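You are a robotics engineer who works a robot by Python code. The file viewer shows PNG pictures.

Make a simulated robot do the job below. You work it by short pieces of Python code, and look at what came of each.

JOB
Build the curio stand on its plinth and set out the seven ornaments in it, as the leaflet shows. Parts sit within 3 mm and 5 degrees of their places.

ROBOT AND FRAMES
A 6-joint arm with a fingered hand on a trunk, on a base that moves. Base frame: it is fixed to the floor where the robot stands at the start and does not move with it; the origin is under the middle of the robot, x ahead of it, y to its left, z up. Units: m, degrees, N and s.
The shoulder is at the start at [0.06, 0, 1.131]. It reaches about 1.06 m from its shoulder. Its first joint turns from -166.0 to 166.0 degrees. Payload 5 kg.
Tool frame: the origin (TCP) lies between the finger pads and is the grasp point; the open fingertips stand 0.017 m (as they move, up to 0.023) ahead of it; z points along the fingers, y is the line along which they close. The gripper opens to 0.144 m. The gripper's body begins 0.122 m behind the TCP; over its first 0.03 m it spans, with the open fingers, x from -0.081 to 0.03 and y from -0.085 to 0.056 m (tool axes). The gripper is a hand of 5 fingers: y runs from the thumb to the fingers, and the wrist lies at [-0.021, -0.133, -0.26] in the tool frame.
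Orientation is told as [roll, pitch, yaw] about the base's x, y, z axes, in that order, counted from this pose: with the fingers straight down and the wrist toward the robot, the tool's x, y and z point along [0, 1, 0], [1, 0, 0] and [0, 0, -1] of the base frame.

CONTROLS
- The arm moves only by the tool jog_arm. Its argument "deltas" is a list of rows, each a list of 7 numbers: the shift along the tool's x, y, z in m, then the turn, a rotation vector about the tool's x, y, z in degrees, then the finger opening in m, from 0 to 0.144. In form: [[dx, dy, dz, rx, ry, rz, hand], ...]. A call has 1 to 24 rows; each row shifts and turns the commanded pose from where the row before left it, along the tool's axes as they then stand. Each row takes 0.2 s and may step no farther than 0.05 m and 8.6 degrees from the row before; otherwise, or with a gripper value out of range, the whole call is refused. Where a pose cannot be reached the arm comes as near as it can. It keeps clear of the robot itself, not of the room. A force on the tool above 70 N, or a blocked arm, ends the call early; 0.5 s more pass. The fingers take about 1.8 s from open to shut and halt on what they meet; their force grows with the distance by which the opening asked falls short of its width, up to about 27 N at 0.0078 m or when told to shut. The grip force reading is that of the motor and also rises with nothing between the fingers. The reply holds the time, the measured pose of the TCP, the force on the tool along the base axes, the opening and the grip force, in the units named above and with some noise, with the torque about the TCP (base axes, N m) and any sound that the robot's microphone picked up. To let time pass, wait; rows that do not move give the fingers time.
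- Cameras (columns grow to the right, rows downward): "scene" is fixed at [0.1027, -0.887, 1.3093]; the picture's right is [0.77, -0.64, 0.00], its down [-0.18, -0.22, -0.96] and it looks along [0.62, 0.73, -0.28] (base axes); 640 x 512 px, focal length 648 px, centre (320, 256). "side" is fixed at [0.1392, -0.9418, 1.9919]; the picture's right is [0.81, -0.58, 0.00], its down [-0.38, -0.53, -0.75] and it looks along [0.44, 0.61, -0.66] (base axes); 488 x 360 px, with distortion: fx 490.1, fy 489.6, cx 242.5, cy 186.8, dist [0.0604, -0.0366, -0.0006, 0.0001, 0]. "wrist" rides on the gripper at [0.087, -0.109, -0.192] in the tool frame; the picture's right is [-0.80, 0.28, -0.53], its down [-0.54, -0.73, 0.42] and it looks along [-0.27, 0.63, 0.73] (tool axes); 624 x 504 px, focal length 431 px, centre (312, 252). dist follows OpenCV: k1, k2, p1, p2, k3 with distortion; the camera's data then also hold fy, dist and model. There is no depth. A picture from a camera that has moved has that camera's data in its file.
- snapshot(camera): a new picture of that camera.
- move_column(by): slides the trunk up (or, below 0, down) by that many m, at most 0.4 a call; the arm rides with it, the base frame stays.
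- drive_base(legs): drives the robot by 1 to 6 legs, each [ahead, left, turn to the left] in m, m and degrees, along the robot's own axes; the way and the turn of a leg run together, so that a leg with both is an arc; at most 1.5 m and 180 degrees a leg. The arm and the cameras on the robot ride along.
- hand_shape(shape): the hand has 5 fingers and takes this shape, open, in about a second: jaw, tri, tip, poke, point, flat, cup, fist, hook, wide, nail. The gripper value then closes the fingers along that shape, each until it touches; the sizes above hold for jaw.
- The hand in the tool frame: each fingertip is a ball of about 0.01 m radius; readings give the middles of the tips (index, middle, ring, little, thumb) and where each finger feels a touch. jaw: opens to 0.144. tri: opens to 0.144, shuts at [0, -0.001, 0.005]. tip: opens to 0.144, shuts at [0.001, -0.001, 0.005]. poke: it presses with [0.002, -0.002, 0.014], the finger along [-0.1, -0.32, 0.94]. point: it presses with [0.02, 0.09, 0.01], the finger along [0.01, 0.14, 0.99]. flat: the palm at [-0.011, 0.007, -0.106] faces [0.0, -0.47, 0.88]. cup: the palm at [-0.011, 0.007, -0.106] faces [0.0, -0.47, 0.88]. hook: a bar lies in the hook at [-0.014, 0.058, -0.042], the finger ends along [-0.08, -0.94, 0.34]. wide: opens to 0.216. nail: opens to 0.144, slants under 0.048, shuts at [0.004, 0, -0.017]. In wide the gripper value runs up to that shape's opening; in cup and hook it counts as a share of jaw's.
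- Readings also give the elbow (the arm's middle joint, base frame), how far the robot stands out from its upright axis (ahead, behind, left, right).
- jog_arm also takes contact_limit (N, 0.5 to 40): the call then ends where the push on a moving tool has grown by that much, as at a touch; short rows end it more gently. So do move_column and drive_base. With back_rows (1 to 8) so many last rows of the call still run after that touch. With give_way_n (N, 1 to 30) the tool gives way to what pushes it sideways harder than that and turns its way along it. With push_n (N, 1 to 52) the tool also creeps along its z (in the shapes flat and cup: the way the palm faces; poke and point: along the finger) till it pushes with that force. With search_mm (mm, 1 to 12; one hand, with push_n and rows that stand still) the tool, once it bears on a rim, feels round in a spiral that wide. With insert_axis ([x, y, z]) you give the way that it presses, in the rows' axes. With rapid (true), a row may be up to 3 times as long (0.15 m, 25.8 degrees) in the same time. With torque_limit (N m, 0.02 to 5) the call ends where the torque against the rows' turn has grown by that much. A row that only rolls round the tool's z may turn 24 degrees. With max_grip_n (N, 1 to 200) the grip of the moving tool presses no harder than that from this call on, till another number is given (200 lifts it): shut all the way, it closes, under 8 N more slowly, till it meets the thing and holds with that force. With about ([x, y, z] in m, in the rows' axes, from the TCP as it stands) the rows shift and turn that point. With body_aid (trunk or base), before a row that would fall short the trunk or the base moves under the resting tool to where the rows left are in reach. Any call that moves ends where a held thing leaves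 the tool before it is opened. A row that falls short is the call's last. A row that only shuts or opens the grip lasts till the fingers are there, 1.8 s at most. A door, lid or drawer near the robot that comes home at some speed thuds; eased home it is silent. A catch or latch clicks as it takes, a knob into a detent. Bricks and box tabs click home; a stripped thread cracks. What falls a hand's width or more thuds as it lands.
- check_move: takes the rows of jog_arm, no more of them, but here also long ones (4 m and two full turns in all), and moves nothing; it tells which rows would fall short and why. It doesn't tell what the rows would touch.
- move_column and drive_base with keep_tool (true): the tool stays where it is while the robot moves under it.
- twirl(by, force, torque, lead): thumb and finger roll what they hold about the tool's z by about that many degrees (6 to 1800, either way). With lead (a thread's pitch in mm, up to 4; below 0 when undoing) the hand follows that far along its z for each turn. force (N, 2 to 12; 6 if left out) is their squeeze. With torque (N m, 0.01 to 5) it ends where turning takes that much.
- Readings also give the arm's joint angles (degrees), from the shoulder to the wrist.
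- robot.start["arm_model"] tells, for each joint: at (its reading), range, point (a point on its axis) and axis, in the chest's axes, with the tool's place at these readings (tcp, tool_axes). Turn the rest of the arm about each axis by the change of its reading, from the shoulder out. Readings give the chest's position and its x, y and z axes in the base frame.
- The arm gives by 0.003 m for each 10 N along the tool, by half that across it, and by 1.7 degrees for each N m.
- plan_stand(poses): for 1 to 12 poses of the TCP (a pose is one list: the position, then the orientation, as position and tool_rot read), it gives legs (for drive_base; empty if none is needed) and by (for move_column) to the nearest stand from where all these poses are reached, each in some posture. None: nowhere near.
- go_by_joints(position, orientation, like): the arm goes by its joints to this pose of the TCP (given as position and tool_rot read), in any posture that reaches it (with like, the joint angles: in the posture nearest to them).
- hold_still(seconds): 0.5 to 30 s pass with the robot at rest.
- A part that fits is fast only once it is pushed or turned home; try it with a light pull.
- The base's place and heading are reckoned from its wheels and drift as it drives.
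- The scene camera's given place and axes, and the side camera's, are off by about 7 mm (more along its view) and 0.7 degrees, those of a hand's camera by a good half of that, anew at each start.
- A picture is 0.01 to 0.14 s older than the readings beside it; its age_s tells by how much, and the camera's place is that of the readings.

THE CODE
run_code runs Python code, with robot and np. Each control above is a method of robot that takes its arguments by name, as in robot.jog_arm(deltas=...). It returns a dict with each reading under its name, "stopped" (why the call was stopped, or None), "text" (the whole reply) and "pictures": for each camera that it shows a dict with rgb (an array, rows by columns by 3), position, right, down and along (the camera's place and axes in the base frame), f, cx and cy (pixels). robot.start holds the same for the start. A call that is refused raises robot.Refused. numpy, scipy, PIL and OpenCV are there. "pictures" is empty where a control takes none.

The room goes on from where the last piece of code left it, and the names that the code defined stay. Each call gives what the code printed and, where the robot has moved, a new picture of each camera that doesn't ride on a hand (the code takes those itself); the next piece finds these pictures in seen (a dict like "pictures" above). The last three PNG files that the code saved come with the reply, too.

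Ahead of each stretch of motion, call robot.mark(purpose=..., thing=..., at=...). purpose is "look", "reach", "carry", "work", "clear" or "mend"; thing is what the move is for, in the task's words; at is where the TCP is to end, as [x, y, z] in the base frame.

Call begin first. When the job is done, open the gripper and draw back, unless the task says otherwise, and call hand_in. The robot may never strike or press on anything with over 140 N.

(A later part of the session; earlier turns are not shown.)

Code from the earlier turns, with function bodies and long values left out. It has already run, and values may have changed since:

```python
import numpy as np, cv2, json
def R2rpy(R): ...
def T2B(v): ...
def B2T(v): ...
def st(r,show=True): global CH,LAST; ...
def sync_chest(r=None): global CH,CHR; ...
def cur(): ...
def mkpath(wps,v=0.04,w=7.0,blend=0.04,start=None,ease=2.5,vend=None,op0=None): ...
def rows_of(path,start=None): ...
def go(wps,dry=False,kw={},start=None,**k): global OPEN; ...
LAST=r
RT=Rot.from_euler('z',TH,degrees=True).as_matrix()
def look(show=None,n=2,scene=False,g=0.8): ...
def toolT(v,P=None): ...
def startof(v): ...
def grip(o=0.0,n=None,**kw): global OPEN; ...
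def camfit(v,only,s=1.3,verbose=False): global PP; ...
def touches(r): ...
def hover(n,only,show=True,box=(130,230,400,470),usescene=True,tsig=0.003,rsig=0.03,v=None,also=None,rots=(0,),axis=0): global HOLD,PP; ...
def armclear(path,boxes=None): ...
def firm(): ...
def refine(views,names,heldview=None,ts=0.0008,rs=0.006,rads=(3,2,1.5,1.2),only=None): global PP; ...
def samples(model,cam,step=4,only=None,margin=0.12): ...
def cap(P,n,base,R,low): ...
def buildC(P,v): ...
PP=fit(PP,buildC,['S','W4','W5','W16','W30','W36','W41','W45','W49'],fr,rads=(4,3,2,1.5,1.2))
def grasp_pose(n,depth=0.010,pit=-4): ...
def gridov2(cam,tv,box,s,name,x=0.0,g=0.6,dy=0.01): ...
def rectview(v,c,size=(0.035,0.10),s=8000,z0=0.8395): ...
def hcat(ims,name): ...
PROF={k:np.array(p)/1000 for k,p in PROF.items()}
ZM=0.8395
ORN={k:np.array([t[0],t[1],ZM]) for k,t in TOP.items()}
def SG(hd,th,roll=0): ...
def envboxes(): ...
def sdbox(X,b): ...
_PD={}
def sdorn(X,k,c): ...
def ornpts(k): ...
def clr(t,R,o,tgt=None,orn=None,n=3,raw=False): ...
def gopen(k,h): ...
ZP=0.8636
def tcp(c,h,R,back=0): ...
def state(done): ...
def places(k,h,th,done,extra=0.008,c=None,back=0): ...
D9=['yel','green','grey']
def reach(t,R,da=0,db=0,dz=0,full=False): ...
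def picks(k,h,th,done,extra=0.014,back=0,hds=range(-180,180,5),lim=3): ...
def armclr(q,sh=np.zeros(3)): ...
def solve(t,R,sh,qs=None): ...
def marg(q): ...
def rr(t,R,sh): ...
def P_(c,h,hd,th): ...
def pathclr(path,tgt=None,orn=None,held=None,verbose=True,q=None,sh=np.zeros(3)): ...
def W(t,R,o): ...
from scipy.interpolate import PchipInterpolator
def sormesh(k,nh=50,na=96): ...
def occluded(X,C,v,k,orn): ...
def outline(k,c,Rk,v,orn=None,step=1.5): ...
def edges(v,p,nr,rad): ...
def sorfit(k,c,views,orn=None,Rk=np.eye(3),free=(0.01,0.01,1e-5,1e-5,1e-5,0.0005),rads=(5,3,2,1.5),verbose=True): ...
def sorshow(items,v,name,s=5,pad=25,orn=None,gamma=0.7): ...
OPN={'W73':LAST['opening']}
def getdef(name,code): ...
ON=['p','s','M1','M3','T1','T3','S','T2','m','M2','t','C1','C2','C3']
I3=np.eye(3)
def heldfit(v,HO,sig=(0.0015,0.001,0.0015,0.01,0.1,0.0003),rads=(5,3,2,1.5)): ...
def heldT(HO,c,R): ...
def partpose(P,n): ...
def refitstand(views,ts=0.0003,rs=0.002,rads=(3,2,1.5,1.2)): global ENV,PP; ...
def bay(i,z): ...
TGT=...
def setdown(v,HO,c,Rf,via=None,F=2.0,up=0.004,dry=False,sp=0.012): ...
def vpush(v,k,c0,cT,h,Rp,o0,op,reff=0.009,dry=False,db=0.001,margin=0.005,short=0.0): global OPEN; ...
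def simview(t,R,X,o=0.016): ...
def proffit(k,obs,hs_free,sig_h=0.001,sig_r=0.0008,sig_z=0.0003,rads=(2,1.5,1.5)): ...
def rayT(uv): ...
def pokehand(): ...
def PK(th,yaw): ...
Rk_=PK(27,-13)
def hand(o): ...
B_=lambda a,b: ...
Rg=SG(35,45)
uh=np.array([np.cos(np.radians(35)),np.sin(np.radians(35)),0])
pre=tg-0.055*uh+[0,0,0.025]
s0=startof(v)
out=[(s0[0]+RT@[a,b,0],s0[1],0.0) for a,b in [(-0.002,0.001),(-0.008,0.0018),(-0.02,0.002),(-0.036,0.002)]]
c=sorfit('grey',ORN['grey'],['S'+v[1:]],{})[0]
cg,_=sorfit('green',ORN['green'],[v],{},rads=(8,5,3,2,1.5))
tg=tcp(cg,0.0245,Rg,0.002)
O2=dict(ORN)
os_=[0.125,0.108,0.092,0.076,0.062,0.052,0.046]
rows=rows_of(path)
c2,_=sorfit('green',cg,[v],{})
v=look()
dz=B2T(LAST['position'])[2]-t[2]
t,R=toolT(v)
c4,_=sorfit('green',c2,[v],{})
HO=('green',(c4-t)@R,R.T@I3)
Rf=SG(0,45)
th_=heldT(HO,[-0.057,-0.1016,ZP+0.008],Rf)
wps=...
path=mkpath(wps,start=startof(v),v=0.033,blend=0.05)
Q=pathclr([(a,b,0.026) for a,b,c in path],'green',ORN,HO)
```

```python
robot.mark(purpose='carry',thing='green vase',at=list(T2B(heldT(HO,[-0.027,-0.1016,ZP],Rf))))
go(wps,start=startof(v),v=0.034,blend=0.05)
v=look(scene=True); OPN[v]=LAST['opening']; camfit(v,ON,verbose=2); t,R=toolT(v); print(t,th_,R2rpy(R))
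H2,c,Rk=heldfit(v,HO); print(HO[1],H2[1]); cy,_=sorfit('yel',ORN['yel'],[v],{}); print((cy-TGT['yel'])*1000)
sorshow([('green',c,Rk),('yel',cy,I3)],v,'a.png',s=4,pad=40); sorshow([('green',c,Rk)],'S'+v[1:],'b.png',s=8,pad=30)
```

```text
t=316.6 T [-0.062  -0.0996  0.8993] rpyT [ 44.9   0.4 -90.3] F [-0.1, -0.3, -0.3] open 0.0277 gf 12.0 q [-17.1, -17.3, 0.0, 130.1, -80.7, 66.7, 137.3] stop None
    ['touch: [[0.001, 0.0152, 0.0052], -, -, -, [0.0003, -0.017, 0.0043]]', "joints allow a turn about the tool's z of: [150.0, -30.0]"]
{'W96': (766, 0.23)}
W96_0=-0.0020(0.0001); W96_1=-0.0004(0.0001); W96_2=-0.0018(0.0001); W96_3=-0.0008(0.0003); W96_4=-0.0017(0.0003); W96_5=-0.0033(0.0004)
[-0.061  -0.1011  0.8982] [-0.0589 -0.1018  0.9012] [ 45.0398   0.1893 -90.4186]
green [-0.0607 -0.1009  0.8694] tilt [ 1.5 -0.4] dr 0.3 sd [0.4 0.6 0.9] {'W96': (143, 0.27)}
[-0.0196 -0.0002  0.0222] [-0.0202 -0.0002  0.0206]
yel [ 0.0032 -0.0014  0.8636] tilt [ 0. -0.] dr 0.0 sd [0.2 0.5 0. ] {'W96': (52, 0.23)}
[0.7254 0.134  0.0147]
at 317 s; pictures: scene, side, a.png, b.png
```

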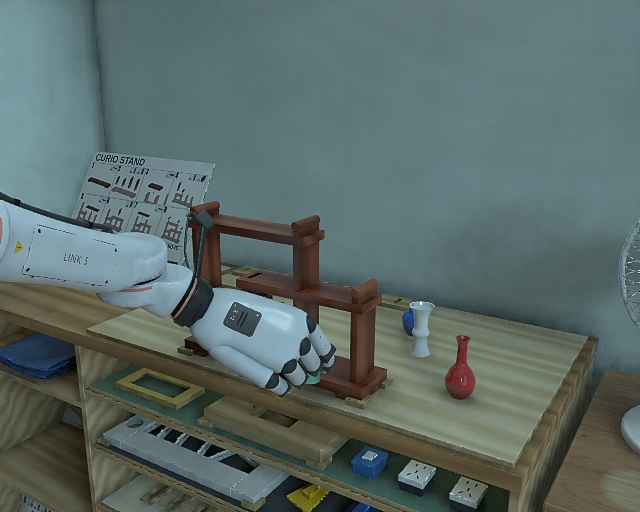

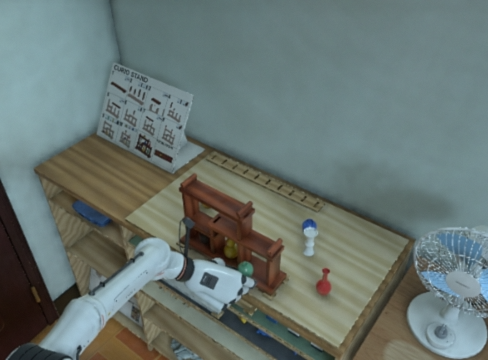

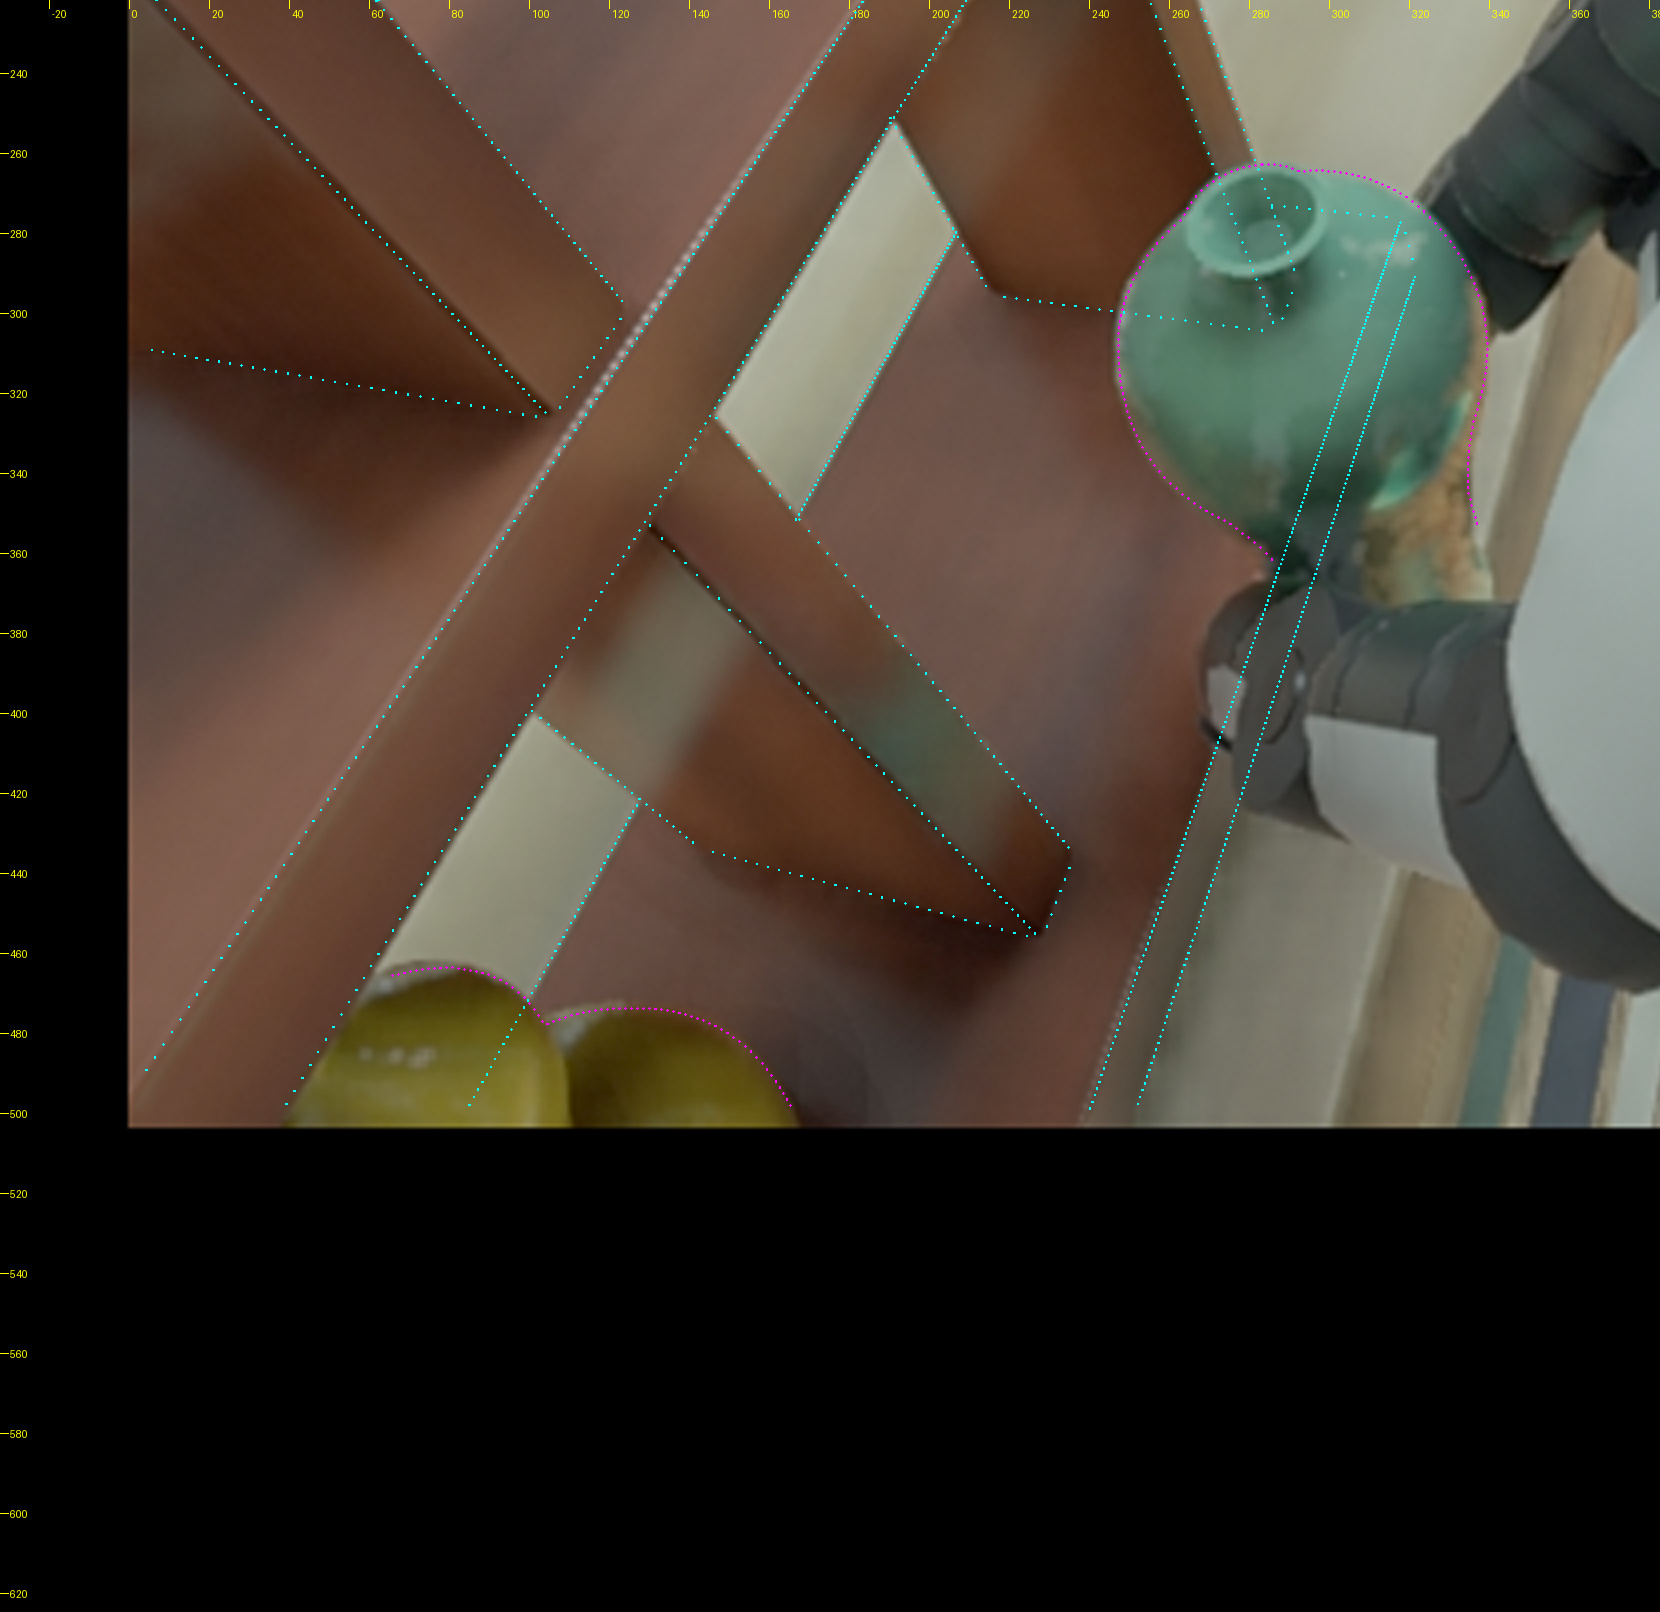

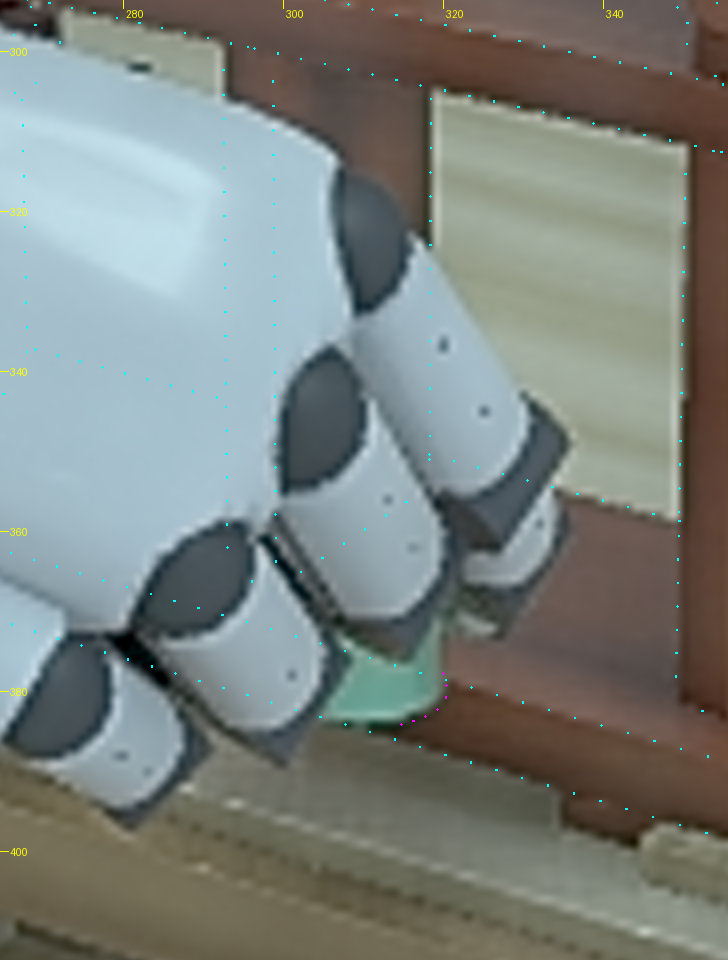

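```python
ORN['yel']=np.array([0.0035,-0.0013,ZP])
HO=('green',(HO[1]+H2[1])/2,HO[2])
cs=np.array([-0.028,-0.1012,ZP]); print(clr(heldT(HO,cs,Rf),Rf,0.033,'green',ORN))
setdown(v,HO,cs,Rf)
v=look(scene=True); OPN[v]=LAST['opening']; camfit(v,ON); t,R=toolT(v); print(t,heldT(HO,cs,Rf),R2rpy(R),clr(t,R,0.033,'green',ORN))
H2,c,Rk=heldfit(v,HO); c0,_=sorfit('green',cs,[v],{}); sorshow([('green',c0,I3)],v,'a.png',s=4,pad=70)
vpush(v,'green',c0,TGT['green'],0.018,SG(0,38),0.033,0.006,dry=True,margin=0.007,db=-0.0022,reff=0.0098,short=0.003)
```

```text
[(3.9, 'ttip', 'T1'), (4.0, 'itip', 'T3'), (14.5, 'ttip', 'p')]
n 6 hand (5.8, 'itip', 'T3', 3) arm (153, 't', 3) held (0.8, 'p', 5) margin 17.6 q5 64.0 66.0 maxstep [1.0, 2.0, 2.0, 0.0, 1.0, 0.0] err 0.0
   hand mm [22, 14, 8, 5, 5, 5]
   held mm [5, 4, 4, 4, 2, 0]
t=318.8 T [-0.0308 -0.1001  0.8919] rpyT [ 44.8   0.4 -89.8] F [0.2, -0.1, 0.3] open 0.0277 gf 12.2 q [-15.4, -12.1, 0.0, 126.4, -80.9, 63.7, 138.8] stop None
    ['touch: [[0.0005, 0.0152, 0.0053], -, -, -, [0.002, -0.017, 0.0044]]', "joints allow a turn about the tool's z of: [150.0, -60.0]"]
[-0.0299 -0.1005  0.8921] [-0.0291 -0.1014  0.8928] [ 45.0899   0.2763 -89.9095] [(3.7, 'ttip', 'T1'), (5.2, 'itip', 'T3'), (13.9, 'ttip', 'p')]
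green [-0.0292 -0.1002  0.8638] tilt [ 1.1 -0.2] dr 0.3 sd [0.4 0.6 0.9] {'W97': (120, 0.21)}
green [-0.0278 -0.1006  0.8636] tilt [-0. -0.] dr 0.3 sd [0.1 0.1 0. ] {'W97': (120, 0.24)}
d 0.0192 back [(2.7, 'itip', 'green'), (5.2, 'ttip', 'green'), (9.8, 'ttip', 'green'), (8.3, 'ttip', 'green'), (5.2, 'ttip', 'green')]
end [-0.0238 -0.1038  0.8847] [(6.7, 'ttip', 'p'), (8.2, 'itip', 'T3'), (13.5, 'ttip', 'T1')]
at 319 s; pictures: scene, side, a.png
```

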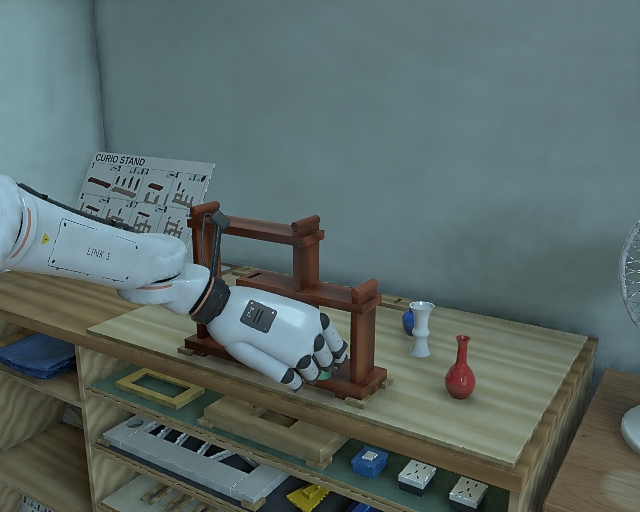

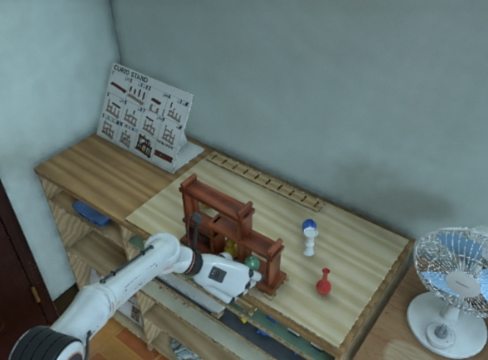

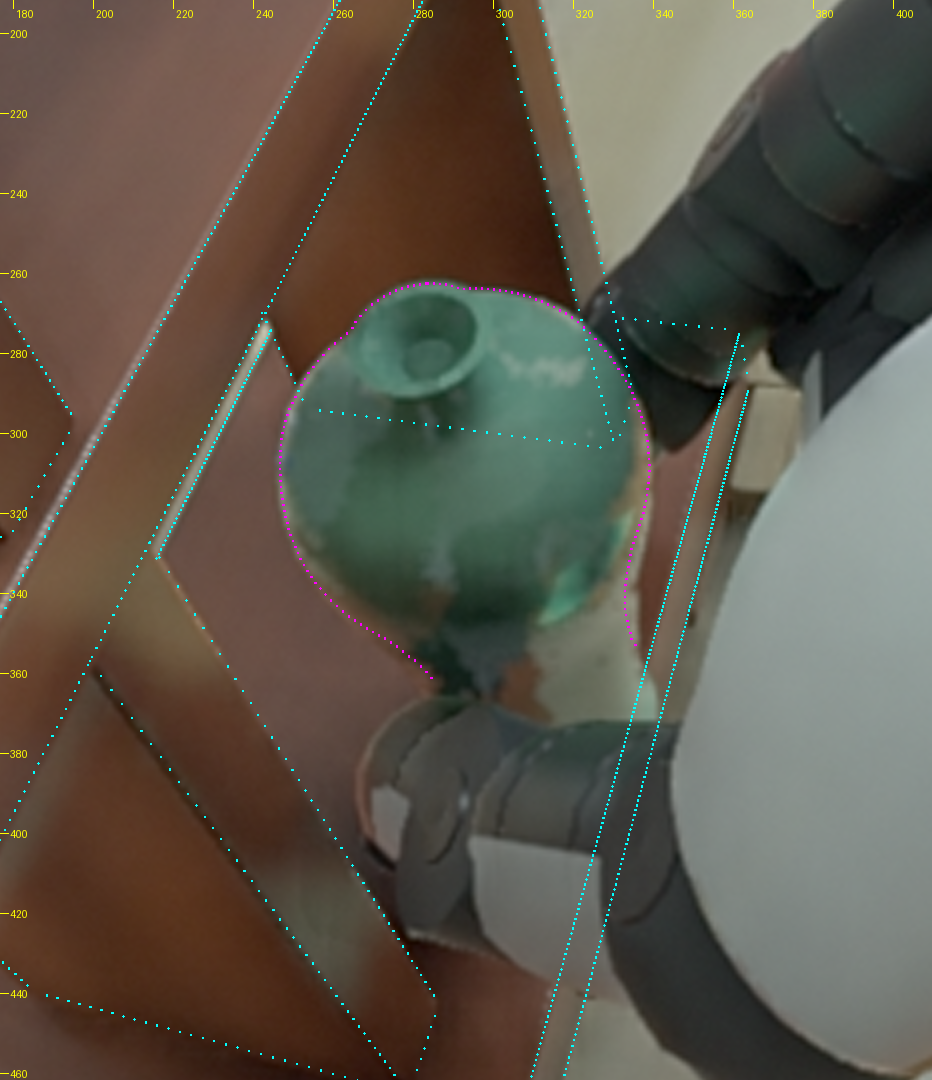

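```python
PROF['green'][:5,1]=[0.0153,0.0148,0.0152,0.0164,0.019]
def updprof(k):
    p=PROF[k]; hs=np.arange(0,p[-1,0]+1e-9,0.001); rs=PchipInterpolator(p[:,0],p[:,1])(np.minimum(hs,p[-1,0]))
    _PD[k]=np.vstack([np.c_[hs,rs],np.c_[np.full(8,hs[-1]),np.linspace(0,rs[-1],8)],np.c_[np.zeros(8),np.linspace(0,rs[0],8)]])
updprof('green'); updprof('grey')
p_,R_=cur(); rows=rows_of([(p_+[0,0,-0.0008],R_,0.0),(p_+[0,0,-0.0008],R_,0.0335)])
robot.mark(purpose='clear',thing='green vase',at=list(p_))
r=st(robot.jog_arm(deltas=rows)); OPEN=0.0335
v=look(); OPN[v]=LAST['opening']; camfit(v,ON); c0,R0=sorfit('green',c0,[v],{}); print(LAST['fingertips'][::4])
robot.mark(purpose='work',thing='green vase',at=list(T2B((-0.022,-0.1038,0.8847))))
te=vpush(v,'green',c0,TGT['green'],0.019,SG(0,38),0.0335,0.010,margin=0.007,db=-0.0024,reff=0.0098,short=0.003)
v=look(scene=True); OPN[v]=LAST['opening']; camfit(v,ON); t,R=toolT(v); print(t,te,R2rpy(R),LAST['fingertips'][::4])
c,Rk=sorfit('green',TGT['green']-[0.003,0,0],[v],{}); print((c-TGT['green'])*1000); sorshow([('green',c,Rk)],v,'a.png',s=4,pad=70)
```

```text
t=319.8 T [-0.0306 -0.0984  0.8913] rpyT [ 44.7   0.3 -89.8] F [0.5, 0.7, 0.4] open 0.0329 gf 0.0 q [-15.4, -12.0, 0.0, 126.6, -81.0, 63.6, 139.1] stop None
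    ["joints allow a turn about the tool's z of: [150.0, -60.0]"]
green [-0.0278 -0.0997  0.8636] tilt [-0. -0.] dr 0.3 sd [0.1 0.1 0. ] {'W98': (140, 0.16)}
[[0.0, 0.0245, 0.0045], [0.0017, -0.028, 0.0038]]
d 0.0196 back [(1.6, 'ttip', 'green'), (4.3, 'ttip', 'green'), (8.9, 'ttip', 'green'), (7.9, 'ttip', 'green'), (4.8, 'ttip', 'green')]
end [-0.0242 -0.104   0.8857] [(7.1, 'itip', 'T3'), (7.7, 'ttip', 'p'), (12.4, 'ttip', 'T1')]
t=324.2 T [-0.0221 -0.1038  0.8861] rpyT [ 51.9  -0.1 -89.7] F [0.1, 0.1, 0.4] open 0.0104 gf 0.1 q [-15.4, -12.3, 0.0, 131.4, -90.1, 59.7, 153.8] stop None
    ["joints allow a turn about the tool's z of: [190.0, -40.0]"]
[-0.023  -0.1055  0.8862] [-0.0242 -0.104   0.8857] [ 51.9781  -0.23   -89.8004] [[0.0009, 0.0145, 0.0064], [0.0, -0.0181, 0.0051]]
green [ 0.0014 -0.104   0.8636] tilt [ 0. -0.] dr -0.0 sd [0.1 0.1 0. ] {'W99': (112, 0.31)}
[-0.9019 -2.4279  0.0001]
at 324 s; pictures: scene, side, a.png
```

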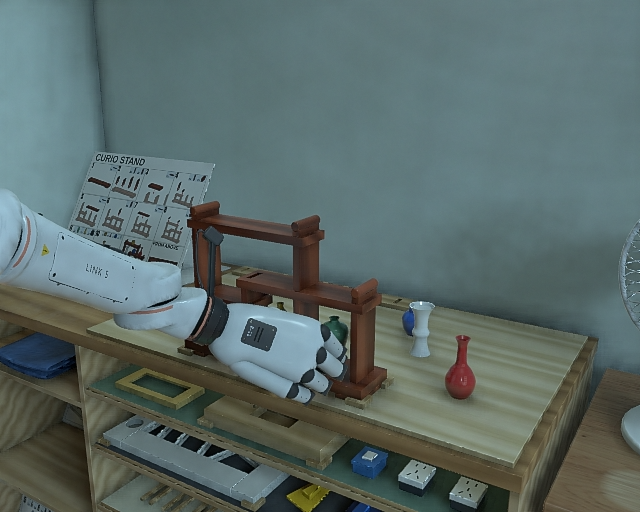

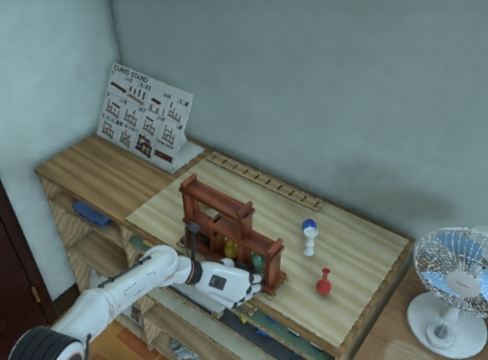

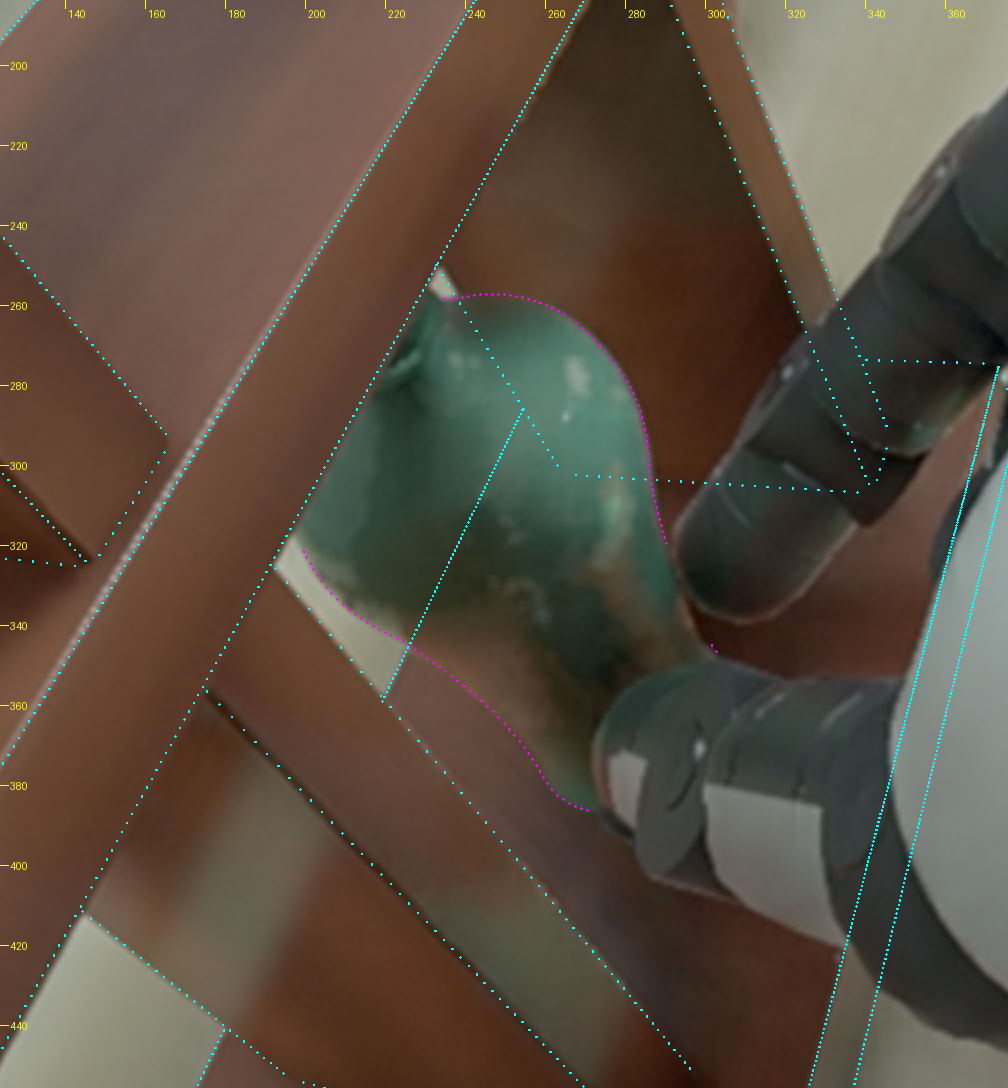

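```python
s0=startof(v); path=[(s0[0]+RT@[a,b,0],s0[1],0.010) for a,b in [(0,0.0012),(0,0.0024),(0,0.0035)]]
r=st(robot.jog_arm(deltas=rows_of(path,s0),contact_limit=4))
v=look(scene=True); OPN[v]=LAST['opening']; camfit(v,ON); t,R=toolT(v); print(t,LAST['fingertips'][::4])
c,Rk=sorfit('green',c,[v],{}); print((c-TGT['green'])*1000)
print(picks('gold',0.02,80,D9,hds=range(-30,120,15)))
cG,_=sorfit('gold',ORN['gold'],['W80','W81','W82'],{'yel':np.array([0.0905,0.2545,ZM])}); sorshow([('gold',cG,I3)],'W81','a.png',s=7,pad=20,orn={'yel':np.array([0.0905,0.2545,ZM])})
```

```text
t=325.3 T [-0.0238 -0.1007  0.8878] rpyT [ 51.9  -0.1 -89.7] F [0.1, -0.9, -0.6] open 0.0103 gf 0.1 q [-16.1, -12.0, 0.0, 131.2, -90.2, 60.4, 154.0] stop None
    ["joints allow a turn about the tool's z of: [190.0, -40.0]"]
[-0.023  -0.1014  0.8859] [[0.0009, 0.0145, 0.0064], [0.0, -0.0152, 0.0048]]
green [ 0.0024 -0.1023  0.8636] tilt [0. 0.] dr 0.0 sd [0.2 0.1 0. ] {'W100': (90, 0.38)}
[ 0.1286 -0.7286  0.0001]
[(-30, 9, 'iti-mat'), (-15, 9, 'iti-mat'), (0, 9, 'iti-mat'), (15, 9, 'iti-mat'), (30, 9, 'iti-mat'), (45, 9, 'iti-mat')]
gold [0.1524 0.2124 0.8395] tilt [-0. -0.] dr -0.0 sd [0.1 0.1 0. ] {'W80': (84, 0.27), 'W81': (95, 0.26), 'W82': (92, 0.17)}
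at 325 s; pictures: scene, side, a.png
```

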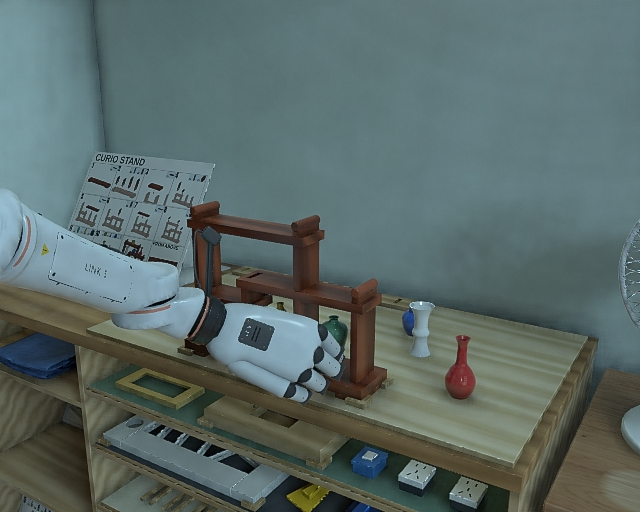

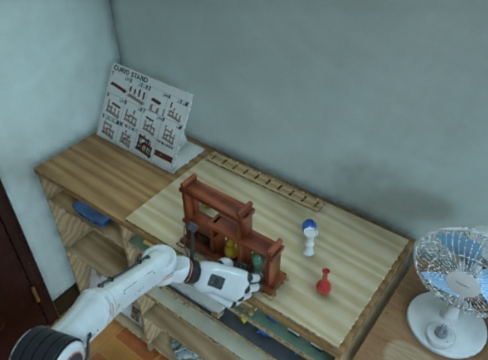

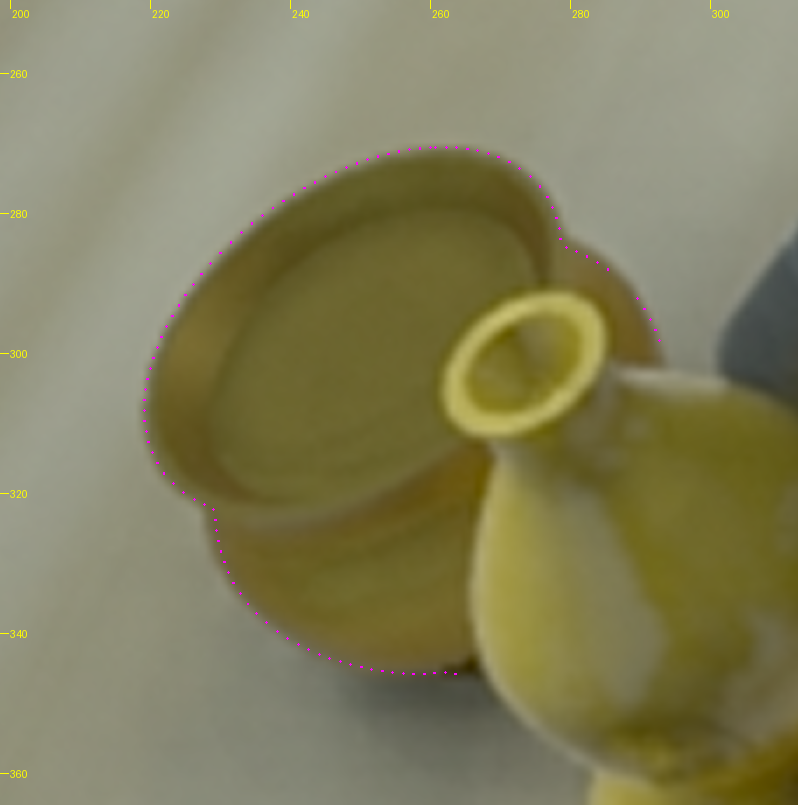

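```python
ORN['green']=c.copy(); ORN['gold']=cG
s0=startof(v); t=B2T(s0[0])
for hd,th in [(45,60),(50,70)]:
    Rg=SG(hd,th); tg=tcp(ORN['red'],0.070,Rg,0.0); uh=np.array([np.cos(np.radians(hd)),np.sin(np.radians(hd)),0]); pre=tg-0.04*uh+[0,0,0.025]
    wps=[W(t+[-0.045,0,0.003],SG(0,38),0.010),W((-0.085,-0.19,0.93),SG(12,52),0.02),W((-0.03,-0.31,0.95),SG(hd-8,th),0.034),W(pre,Rg,0.036)]
    path=mkpath(wps,start=s0,v=0.04,blend=0.03); Q=pathclr(path,None,ORN); print(Q[-1].round())
    ts_=tcp(TGT['red'],0.070,SG(60,th)); Hr=('red',(ORN['red']-tg)@Rg,Rg.T); O2=dict(ORN); O2['red']=None
    wps=[W(tg+[0,0,0.05],Rg,0.012),W((0.04,-0.24,1.11),SG(55,th),0.012),W(ts_+[0,-0.004,0.05],SG(60,th),0.012),W(ts_+[0,0,0.012],SG(60,th),0.012)]
    path=mkpath(wps,start=(T2B(tg),RT@Rg),v=0.035,blend=0.03,op0=0.012); Q=pathclr(path,'red',O2,Hr,q=Q[-1,:6]); print(Q[-1].round(),clr(ts_,SG(60,th),0.026,'red',O2))
```

```text
n 12 hand (8.7, 'ttip', 'p', 0) arm (179, 't', 0) held None margin 10.6 q5 34.0 62.0 maxstep [9.0, 6.0, 7.0, 19.0, 7.0, 25.0] err 0.0
   hand mm [8, 15, 32, 40, 48, 54, 68, 76, 65, 44, 30, 28]
[33.  6. 95. 14. 44. -3.  0.]
n 13 hand (17.7, 'ttip', 't', 12) arm (166, 'C3', 0) held (12.0, 'm', 12) margin 52.1 q5 40.0 72.0 maxstep [3.0, 3.0, 5.0, 3.0, 6.0, 3.0] err 0.0
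   hand mm [69, 91, 89, 83, 81, 90, 97, 89, 85, 56, 29, 19, 17]
   held mm [90, 95, 101, 83, 72, 68, 59, 37, 26, 27, 19, 20, 12]
[15. -7. 90. -0. 63.  4.  0.] [(14.3, 'ttip', 't'), (22.4, 'ttip', 'M2'), (23.6, 'ttip', 'C2.c')]
n 13 hand (8.7, 'ttip', 'p', 0) arm (179, 't', 0) held None margin 10.8 q5 38.0 62.0 maxstep [9.0, 6.0, 7.0, 15.0, 7.0, 22.0] err 0.0
   hand mm [8, 16, 32, 42, 49, 54, 64, 75, 73, 64, 41, 29, 28]
[30.  9. 88.  0. 51. -2.  0.]
n 13 hand (17.8, 'ttip', 't', 12) arm (161, 'C3', 0) held (12.0, 'm', 12) margin 58.6 q5 48.0 78.0 maxstep [4.0, 3.0, 5.0, 2.0, 6.0, 3.0] err 0.0
   hand mm [69, 88, 88, 84, 82, 91, 98, 89, 85, 56, 29, 19, 17]
   held mm [90, 95, 101, 83, 72, 68, 59, 37, 26, 27, 20, 20, 12]
[ 10.  -4.  84. -16.  70.   8.   0.] [(14.3, 'ttip', 't'), (20.9, 'ttip', 'C2.c'), (22.4, 'ttip', 'M2')]
at 325 s; pictures: none, as the robot has not moved
```

```python
hd,th=45,64
Rg=SG(hd,th); tg=tcp(ORN['red'],0.070,Rg,0.0); uh=np.array([np.cos(np.radians(hd)),np.sin(np.radians(hd)),0]); pre=tg-0.035*uh+[0,0,0.015]
wps=[W(t+[-0.045,0,0.003],SG(0,38),0.010),W((-0.085,-0.19,0.93),SG(10,55),0.02),W((-0.03,-0.31,0.95),SG(hd-8,th),0.034),W(pre,Rg,0.036)]
path=mkpath(wps,start=s0,v=0.03,blend=0.03); os_=np.array([o for _,_,o in path]); Q=pathclr(path,None,ORN)
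robot.mark(purpose='reach',thing='red vase',at=list(T2B(tg)))
go(wps,start=s0,v=0.03,blend=0.03)
v=look(show='w.png',scene=True); OPN[v]=LAST['opening']; t,R=toolT(v); print(t,pre)
cr,_=sorfit('red',ORN['red'],[v],ORN,rads=(8,5,3,2,1.5))
for k in ('grey','yel','green'): print((sorfit(k,ORN[k],['S'+v[1:]],{})[0]-TGT[k])*1000)
```

```text
n 14 hand (7.5, 'itip', 'green', 0) arm (177, 't', 0) held None margin 10.6 q5 39.0 62.0 maxstep [8.0, 5.0, 6.0, 14.0, 7.0, 20.0] err 0.0
   hand mm [7, 12, 27, 34, 45, 48, 54, 65, 79, 69, 55, 34, 26, 24]
t=328.5 T [ 0.0402 -0.307   0.9285] rpyT [ 26.1   0.3 -45. ] F [0.3, -0.4, 0.2] open 0.0378 gf 0.0 q [30.5, 6.0, 0.0, 94.4, 6.2, 44.2, 2.5] stop None
    ["joints allow a turn about the tool's z of: [90.0, -130.0]"]
[ 0.0416 -0.3078  0.9299] [ 0.0401 -0.3087  0.929 ]
red [ 0.071  -0.2819  0.8395] tilt [-0. -0.] dr 0.3 sd [0.1 0.1 0. ] {'W101': (138, 0.2)}
grey [0.0046 0.0971 0.8636] tilt [-0. -0.] dr 0.1 sd [0.7 0.7 0. ] {'S101': (40, 0.14)}
[ 1.9591 -1.369   0.0147]
yel [ 0.0048 -0.0007  0.8636] tilt [-0. -0.] dr -0.2 sd [0.6 0.5 0. ] {'S101': (73, 0.18)}
[2.2988 0.8549 0.0147]
green [ 0.0028 -0.101   0.8636] tilt [0. 0.] dr -0.5 sd [0.6 0.4 0. ] {'S101': (87, 0.22)}
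[0.5355 0.5757 0.0001]
at 328 s; pictures: scene, side, w.png
```

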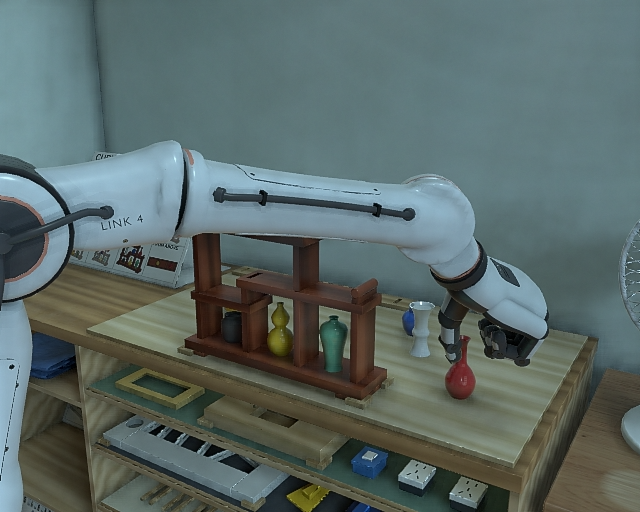

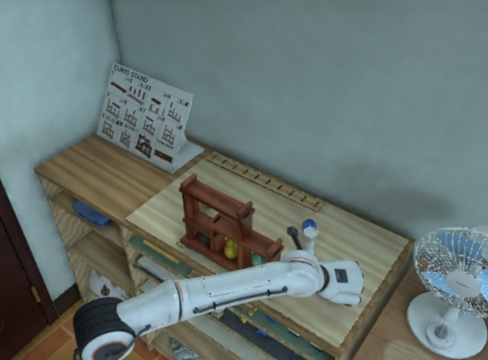

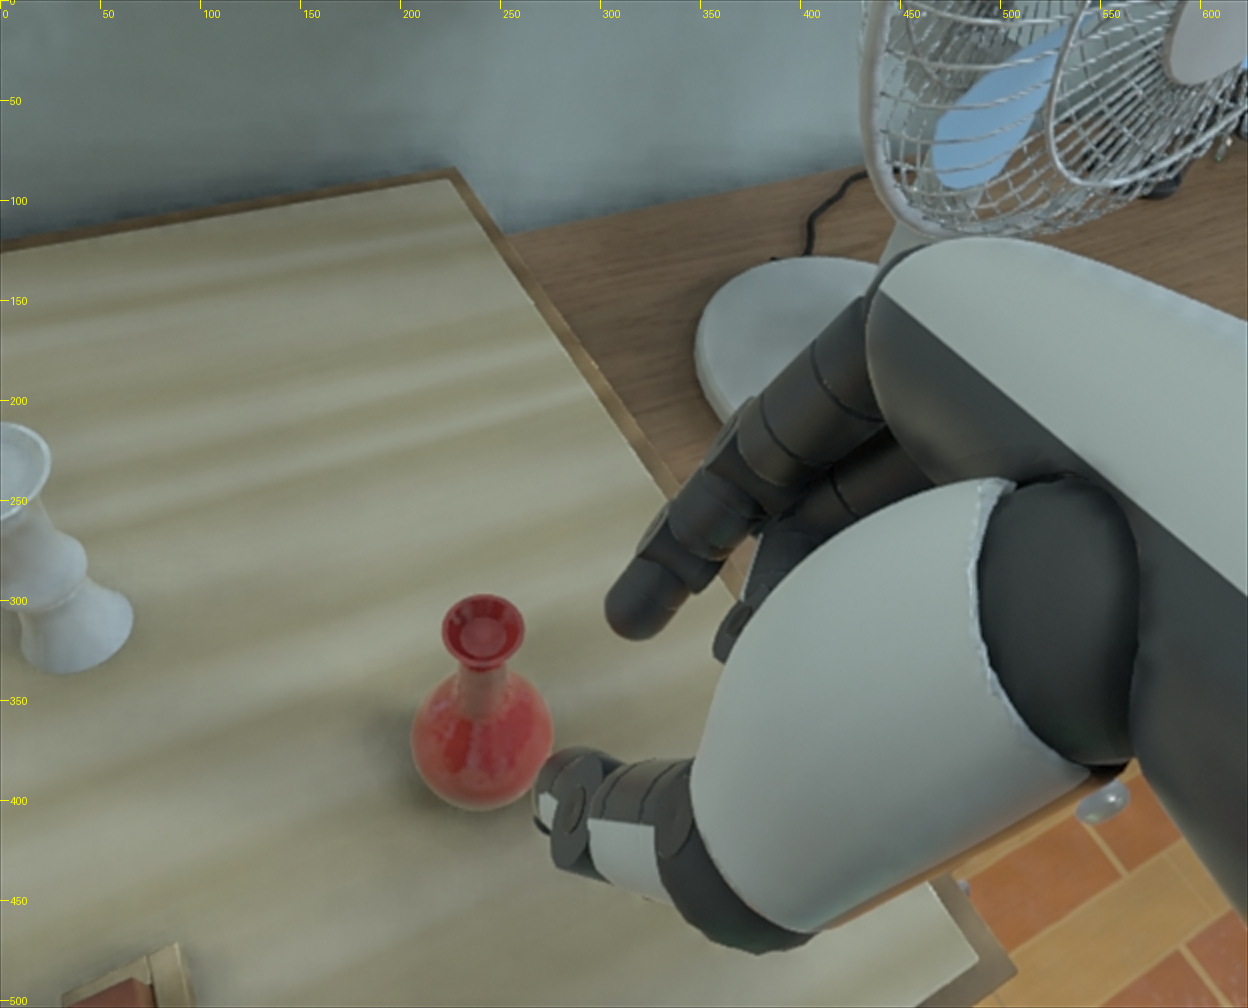

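```python
def zfix(v,off=-0.0005):
    PP[v+'_2']=0.; PP[v+'_2']=B2T(LAST['position'])[2]+off-toolT(v)[0][2]
zfix(v); cr,_=sorfit('red',cr,[v],ORN); tg=tcp(cr,0.070,Rg,0.0)-0.0005*Rg[:,1]*0; s0=startof(v); O2=dict(ORN); O2['red']=cr
wps=[W(tg-0.016*uh+[0,0,0.002],Rg,0.036),W(tg,Rg,0.030)]
path=mkpath(wps,start=s0,v=0.014,blend=0.01); path=[(a,b,0.036 if i<3 else 0.028) for i,(a,b,c_) in enumerate(path)]; pathclr(path,None,O2)
r=st(robot.jog_arm(deltas=rows_of(path,s0))); OPEN=0.028
v=look(); OPN[v]=LAST['opening']; zfix(v); t,R=toolT(v); c2,_=sorfit('red',cr,[v],{}); e=c2+[0,0,0.07]-(t+R@[0,-0.0005,0.005]); print('neck from pinch: fwd %.1f right %.1f up %.1f'%(e@uh*1000,e@R[:,1]*1000,e[2]*1000),LAST['fingertips'][::4])
sorshow([('red',c2,I3)],v,'a.png',s=4,pad=60)
```

```text
red [ 0.07   -0.2815  0.8395] tilt [-0. -0.] dr 0.2 sd [0.1 0.1 0. ] {'W101': (135, 0.26)}
n 5 hand (7.5, 'itip', 'red', 4) arm (152, 'C3', 4) held None margin 52.5 q5 41.0 44.0 maxstep [1.0, 1.0, 0.0, 1.0, 1.0, 3.0] err 0.0
   hand mm [23, 20, 13, 7, 7]
t=330.7 T [ 0.0675 -0.283   0.9145] rpyT [ 26.   -0.1 -45. ] F [-0.3, -0.6, 0.4] open 0.0265 gf 0.1 q [26.3, 8.1, 0.0, 93.8, 3.1, 40.7, 9.2] stop None
    ["joints allow a turn about the tool's z of: [90.0, -130.0]"]
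red [ 0.0684 -0.2813  0.8395] tilt [0. 0.] dr 0.3 sd [0.1 0.1 0. ] {'W102': (105, 0.16)}
neck from pinch: fwd -0.9 right -1.4 up -0.0 [[-0.0002, 0.0244, 0.0063], [-0.0004, -0.0251, 0.0041]]
at 331 s; pictures: scene, side, a.png
```

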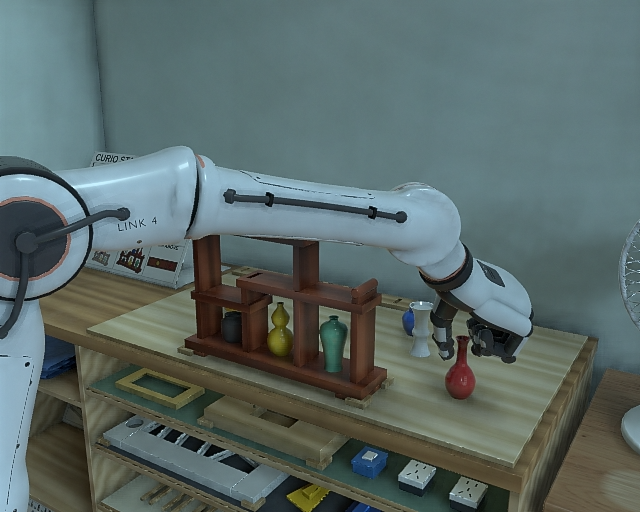

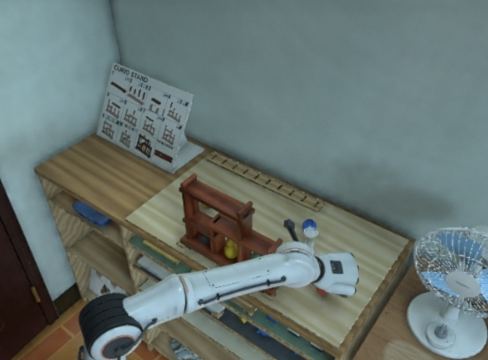

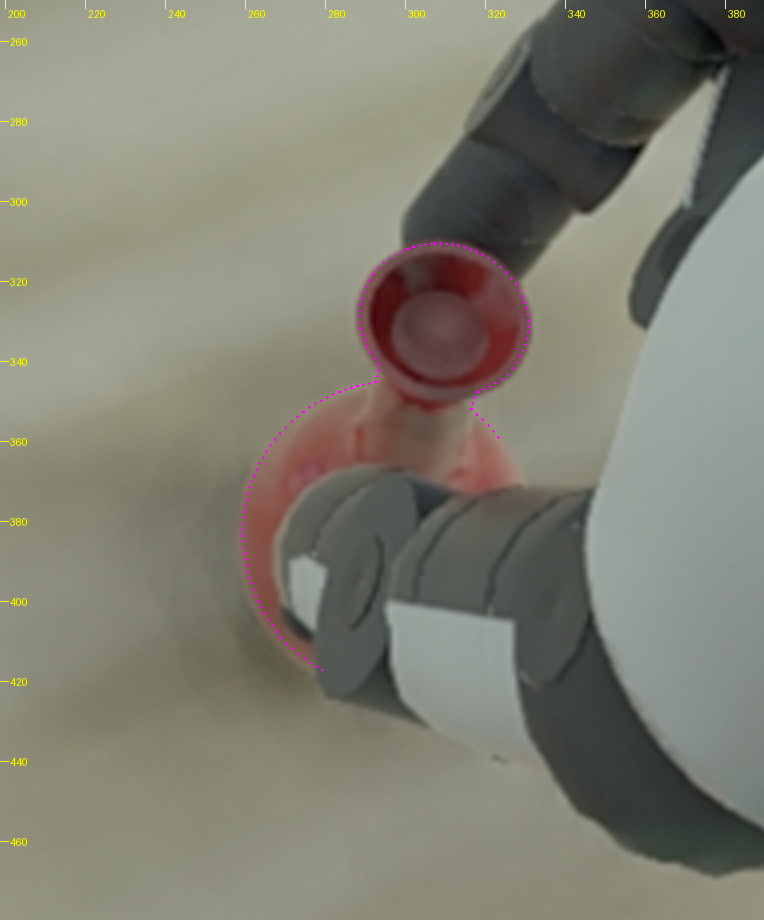

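```python
p_,R_=cur(); d_=RT@(-0.0007*uh-0.0016*R[:,1])
r=st(robot.jog_arm(deltas=rows_of([(p_+d_,R_,0.022),(p_+d_,R_,0.0)]),max_grip_n=10)); OPEN=0; print(LAST['fingertips'][::4])
v=look(); OPN[v]=LAST['opening']; zfix(v); t,R=toolT(v)
c3,R3=sorfit('red',c2,[v],{},free=(0.002,0.002,0.0005,0.03,0.03,0.0003)); HO=('red',(c3-t)@R,R.T@R3); print(HO[1])
sorshow([('red',c3,R3)],v,'a.png',s=4,pad=60)
ORN['red']=None; Rf=SG(58,64); th_=heldT(HO,TGT['red']+[0,0,0.012],Rf)
wps=[W(t+[0,0,0.05],Rg,0),W((0.04,-0.245,1.115),SG(53,th),0),W(th_+[0,-0.004,0.04],Rf,0),W(th_,Rf,0)]
path=mkpath(wps,start=startof(v),v=0.032,blend=0.035); Q=pathclr([(a,b,0.012) for a,b,c in path],'red',ORN,HO)
```

```text
t=332.4 T [ 0.0654 -0.2833  0.9156] rpyT [ 26.   -0.1 -45. ] F [-0.2, 0.3, -0.2] open 0.0094 gf 9.8 q [26.4, 7.8, 0.0, 94.2, 3.2, 40.6, 9.1] stop None
    ['touch: [[0.0021, 0.0064, 0.0068], -, -, -, [0.0016, -0.0079, 0.0046]]', "joints allow a turn about the tool's z of: [90.0, -130.0]"]
[[0.0019, 0.0142, 0.0059], [0.0001, -0.017, 0.004]]
red [ 0.0678 -0.2796  0.8395] tilt [-0.1  0. ] dr 0.4 sd [0.2 0.2 0.5] {'W103': (115, 0.19)}
[-0.0302 -0.0007  0.0694]
n 15 hand (18.6, 'ttip', 't', 14) arm (159, 'C3', 0) held (12.0, 'm', 14) margin 53.8 q5 42.0 75.0 maxstep [3.0, 3.0, 5.0, 2.0, 5.0, 2.0] err 0.0
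   hand mm [69, 87, 88, 85, 84, 86, 97, 102, 97, 90, 75, 47, 28, 20, 18]
   held mm [88, 92, 98, 89, 78, 73, 70, 62, 46, 30, 29, 31, 18, 19, 12]
at 332 s; pictures: scene, side, a.png
```

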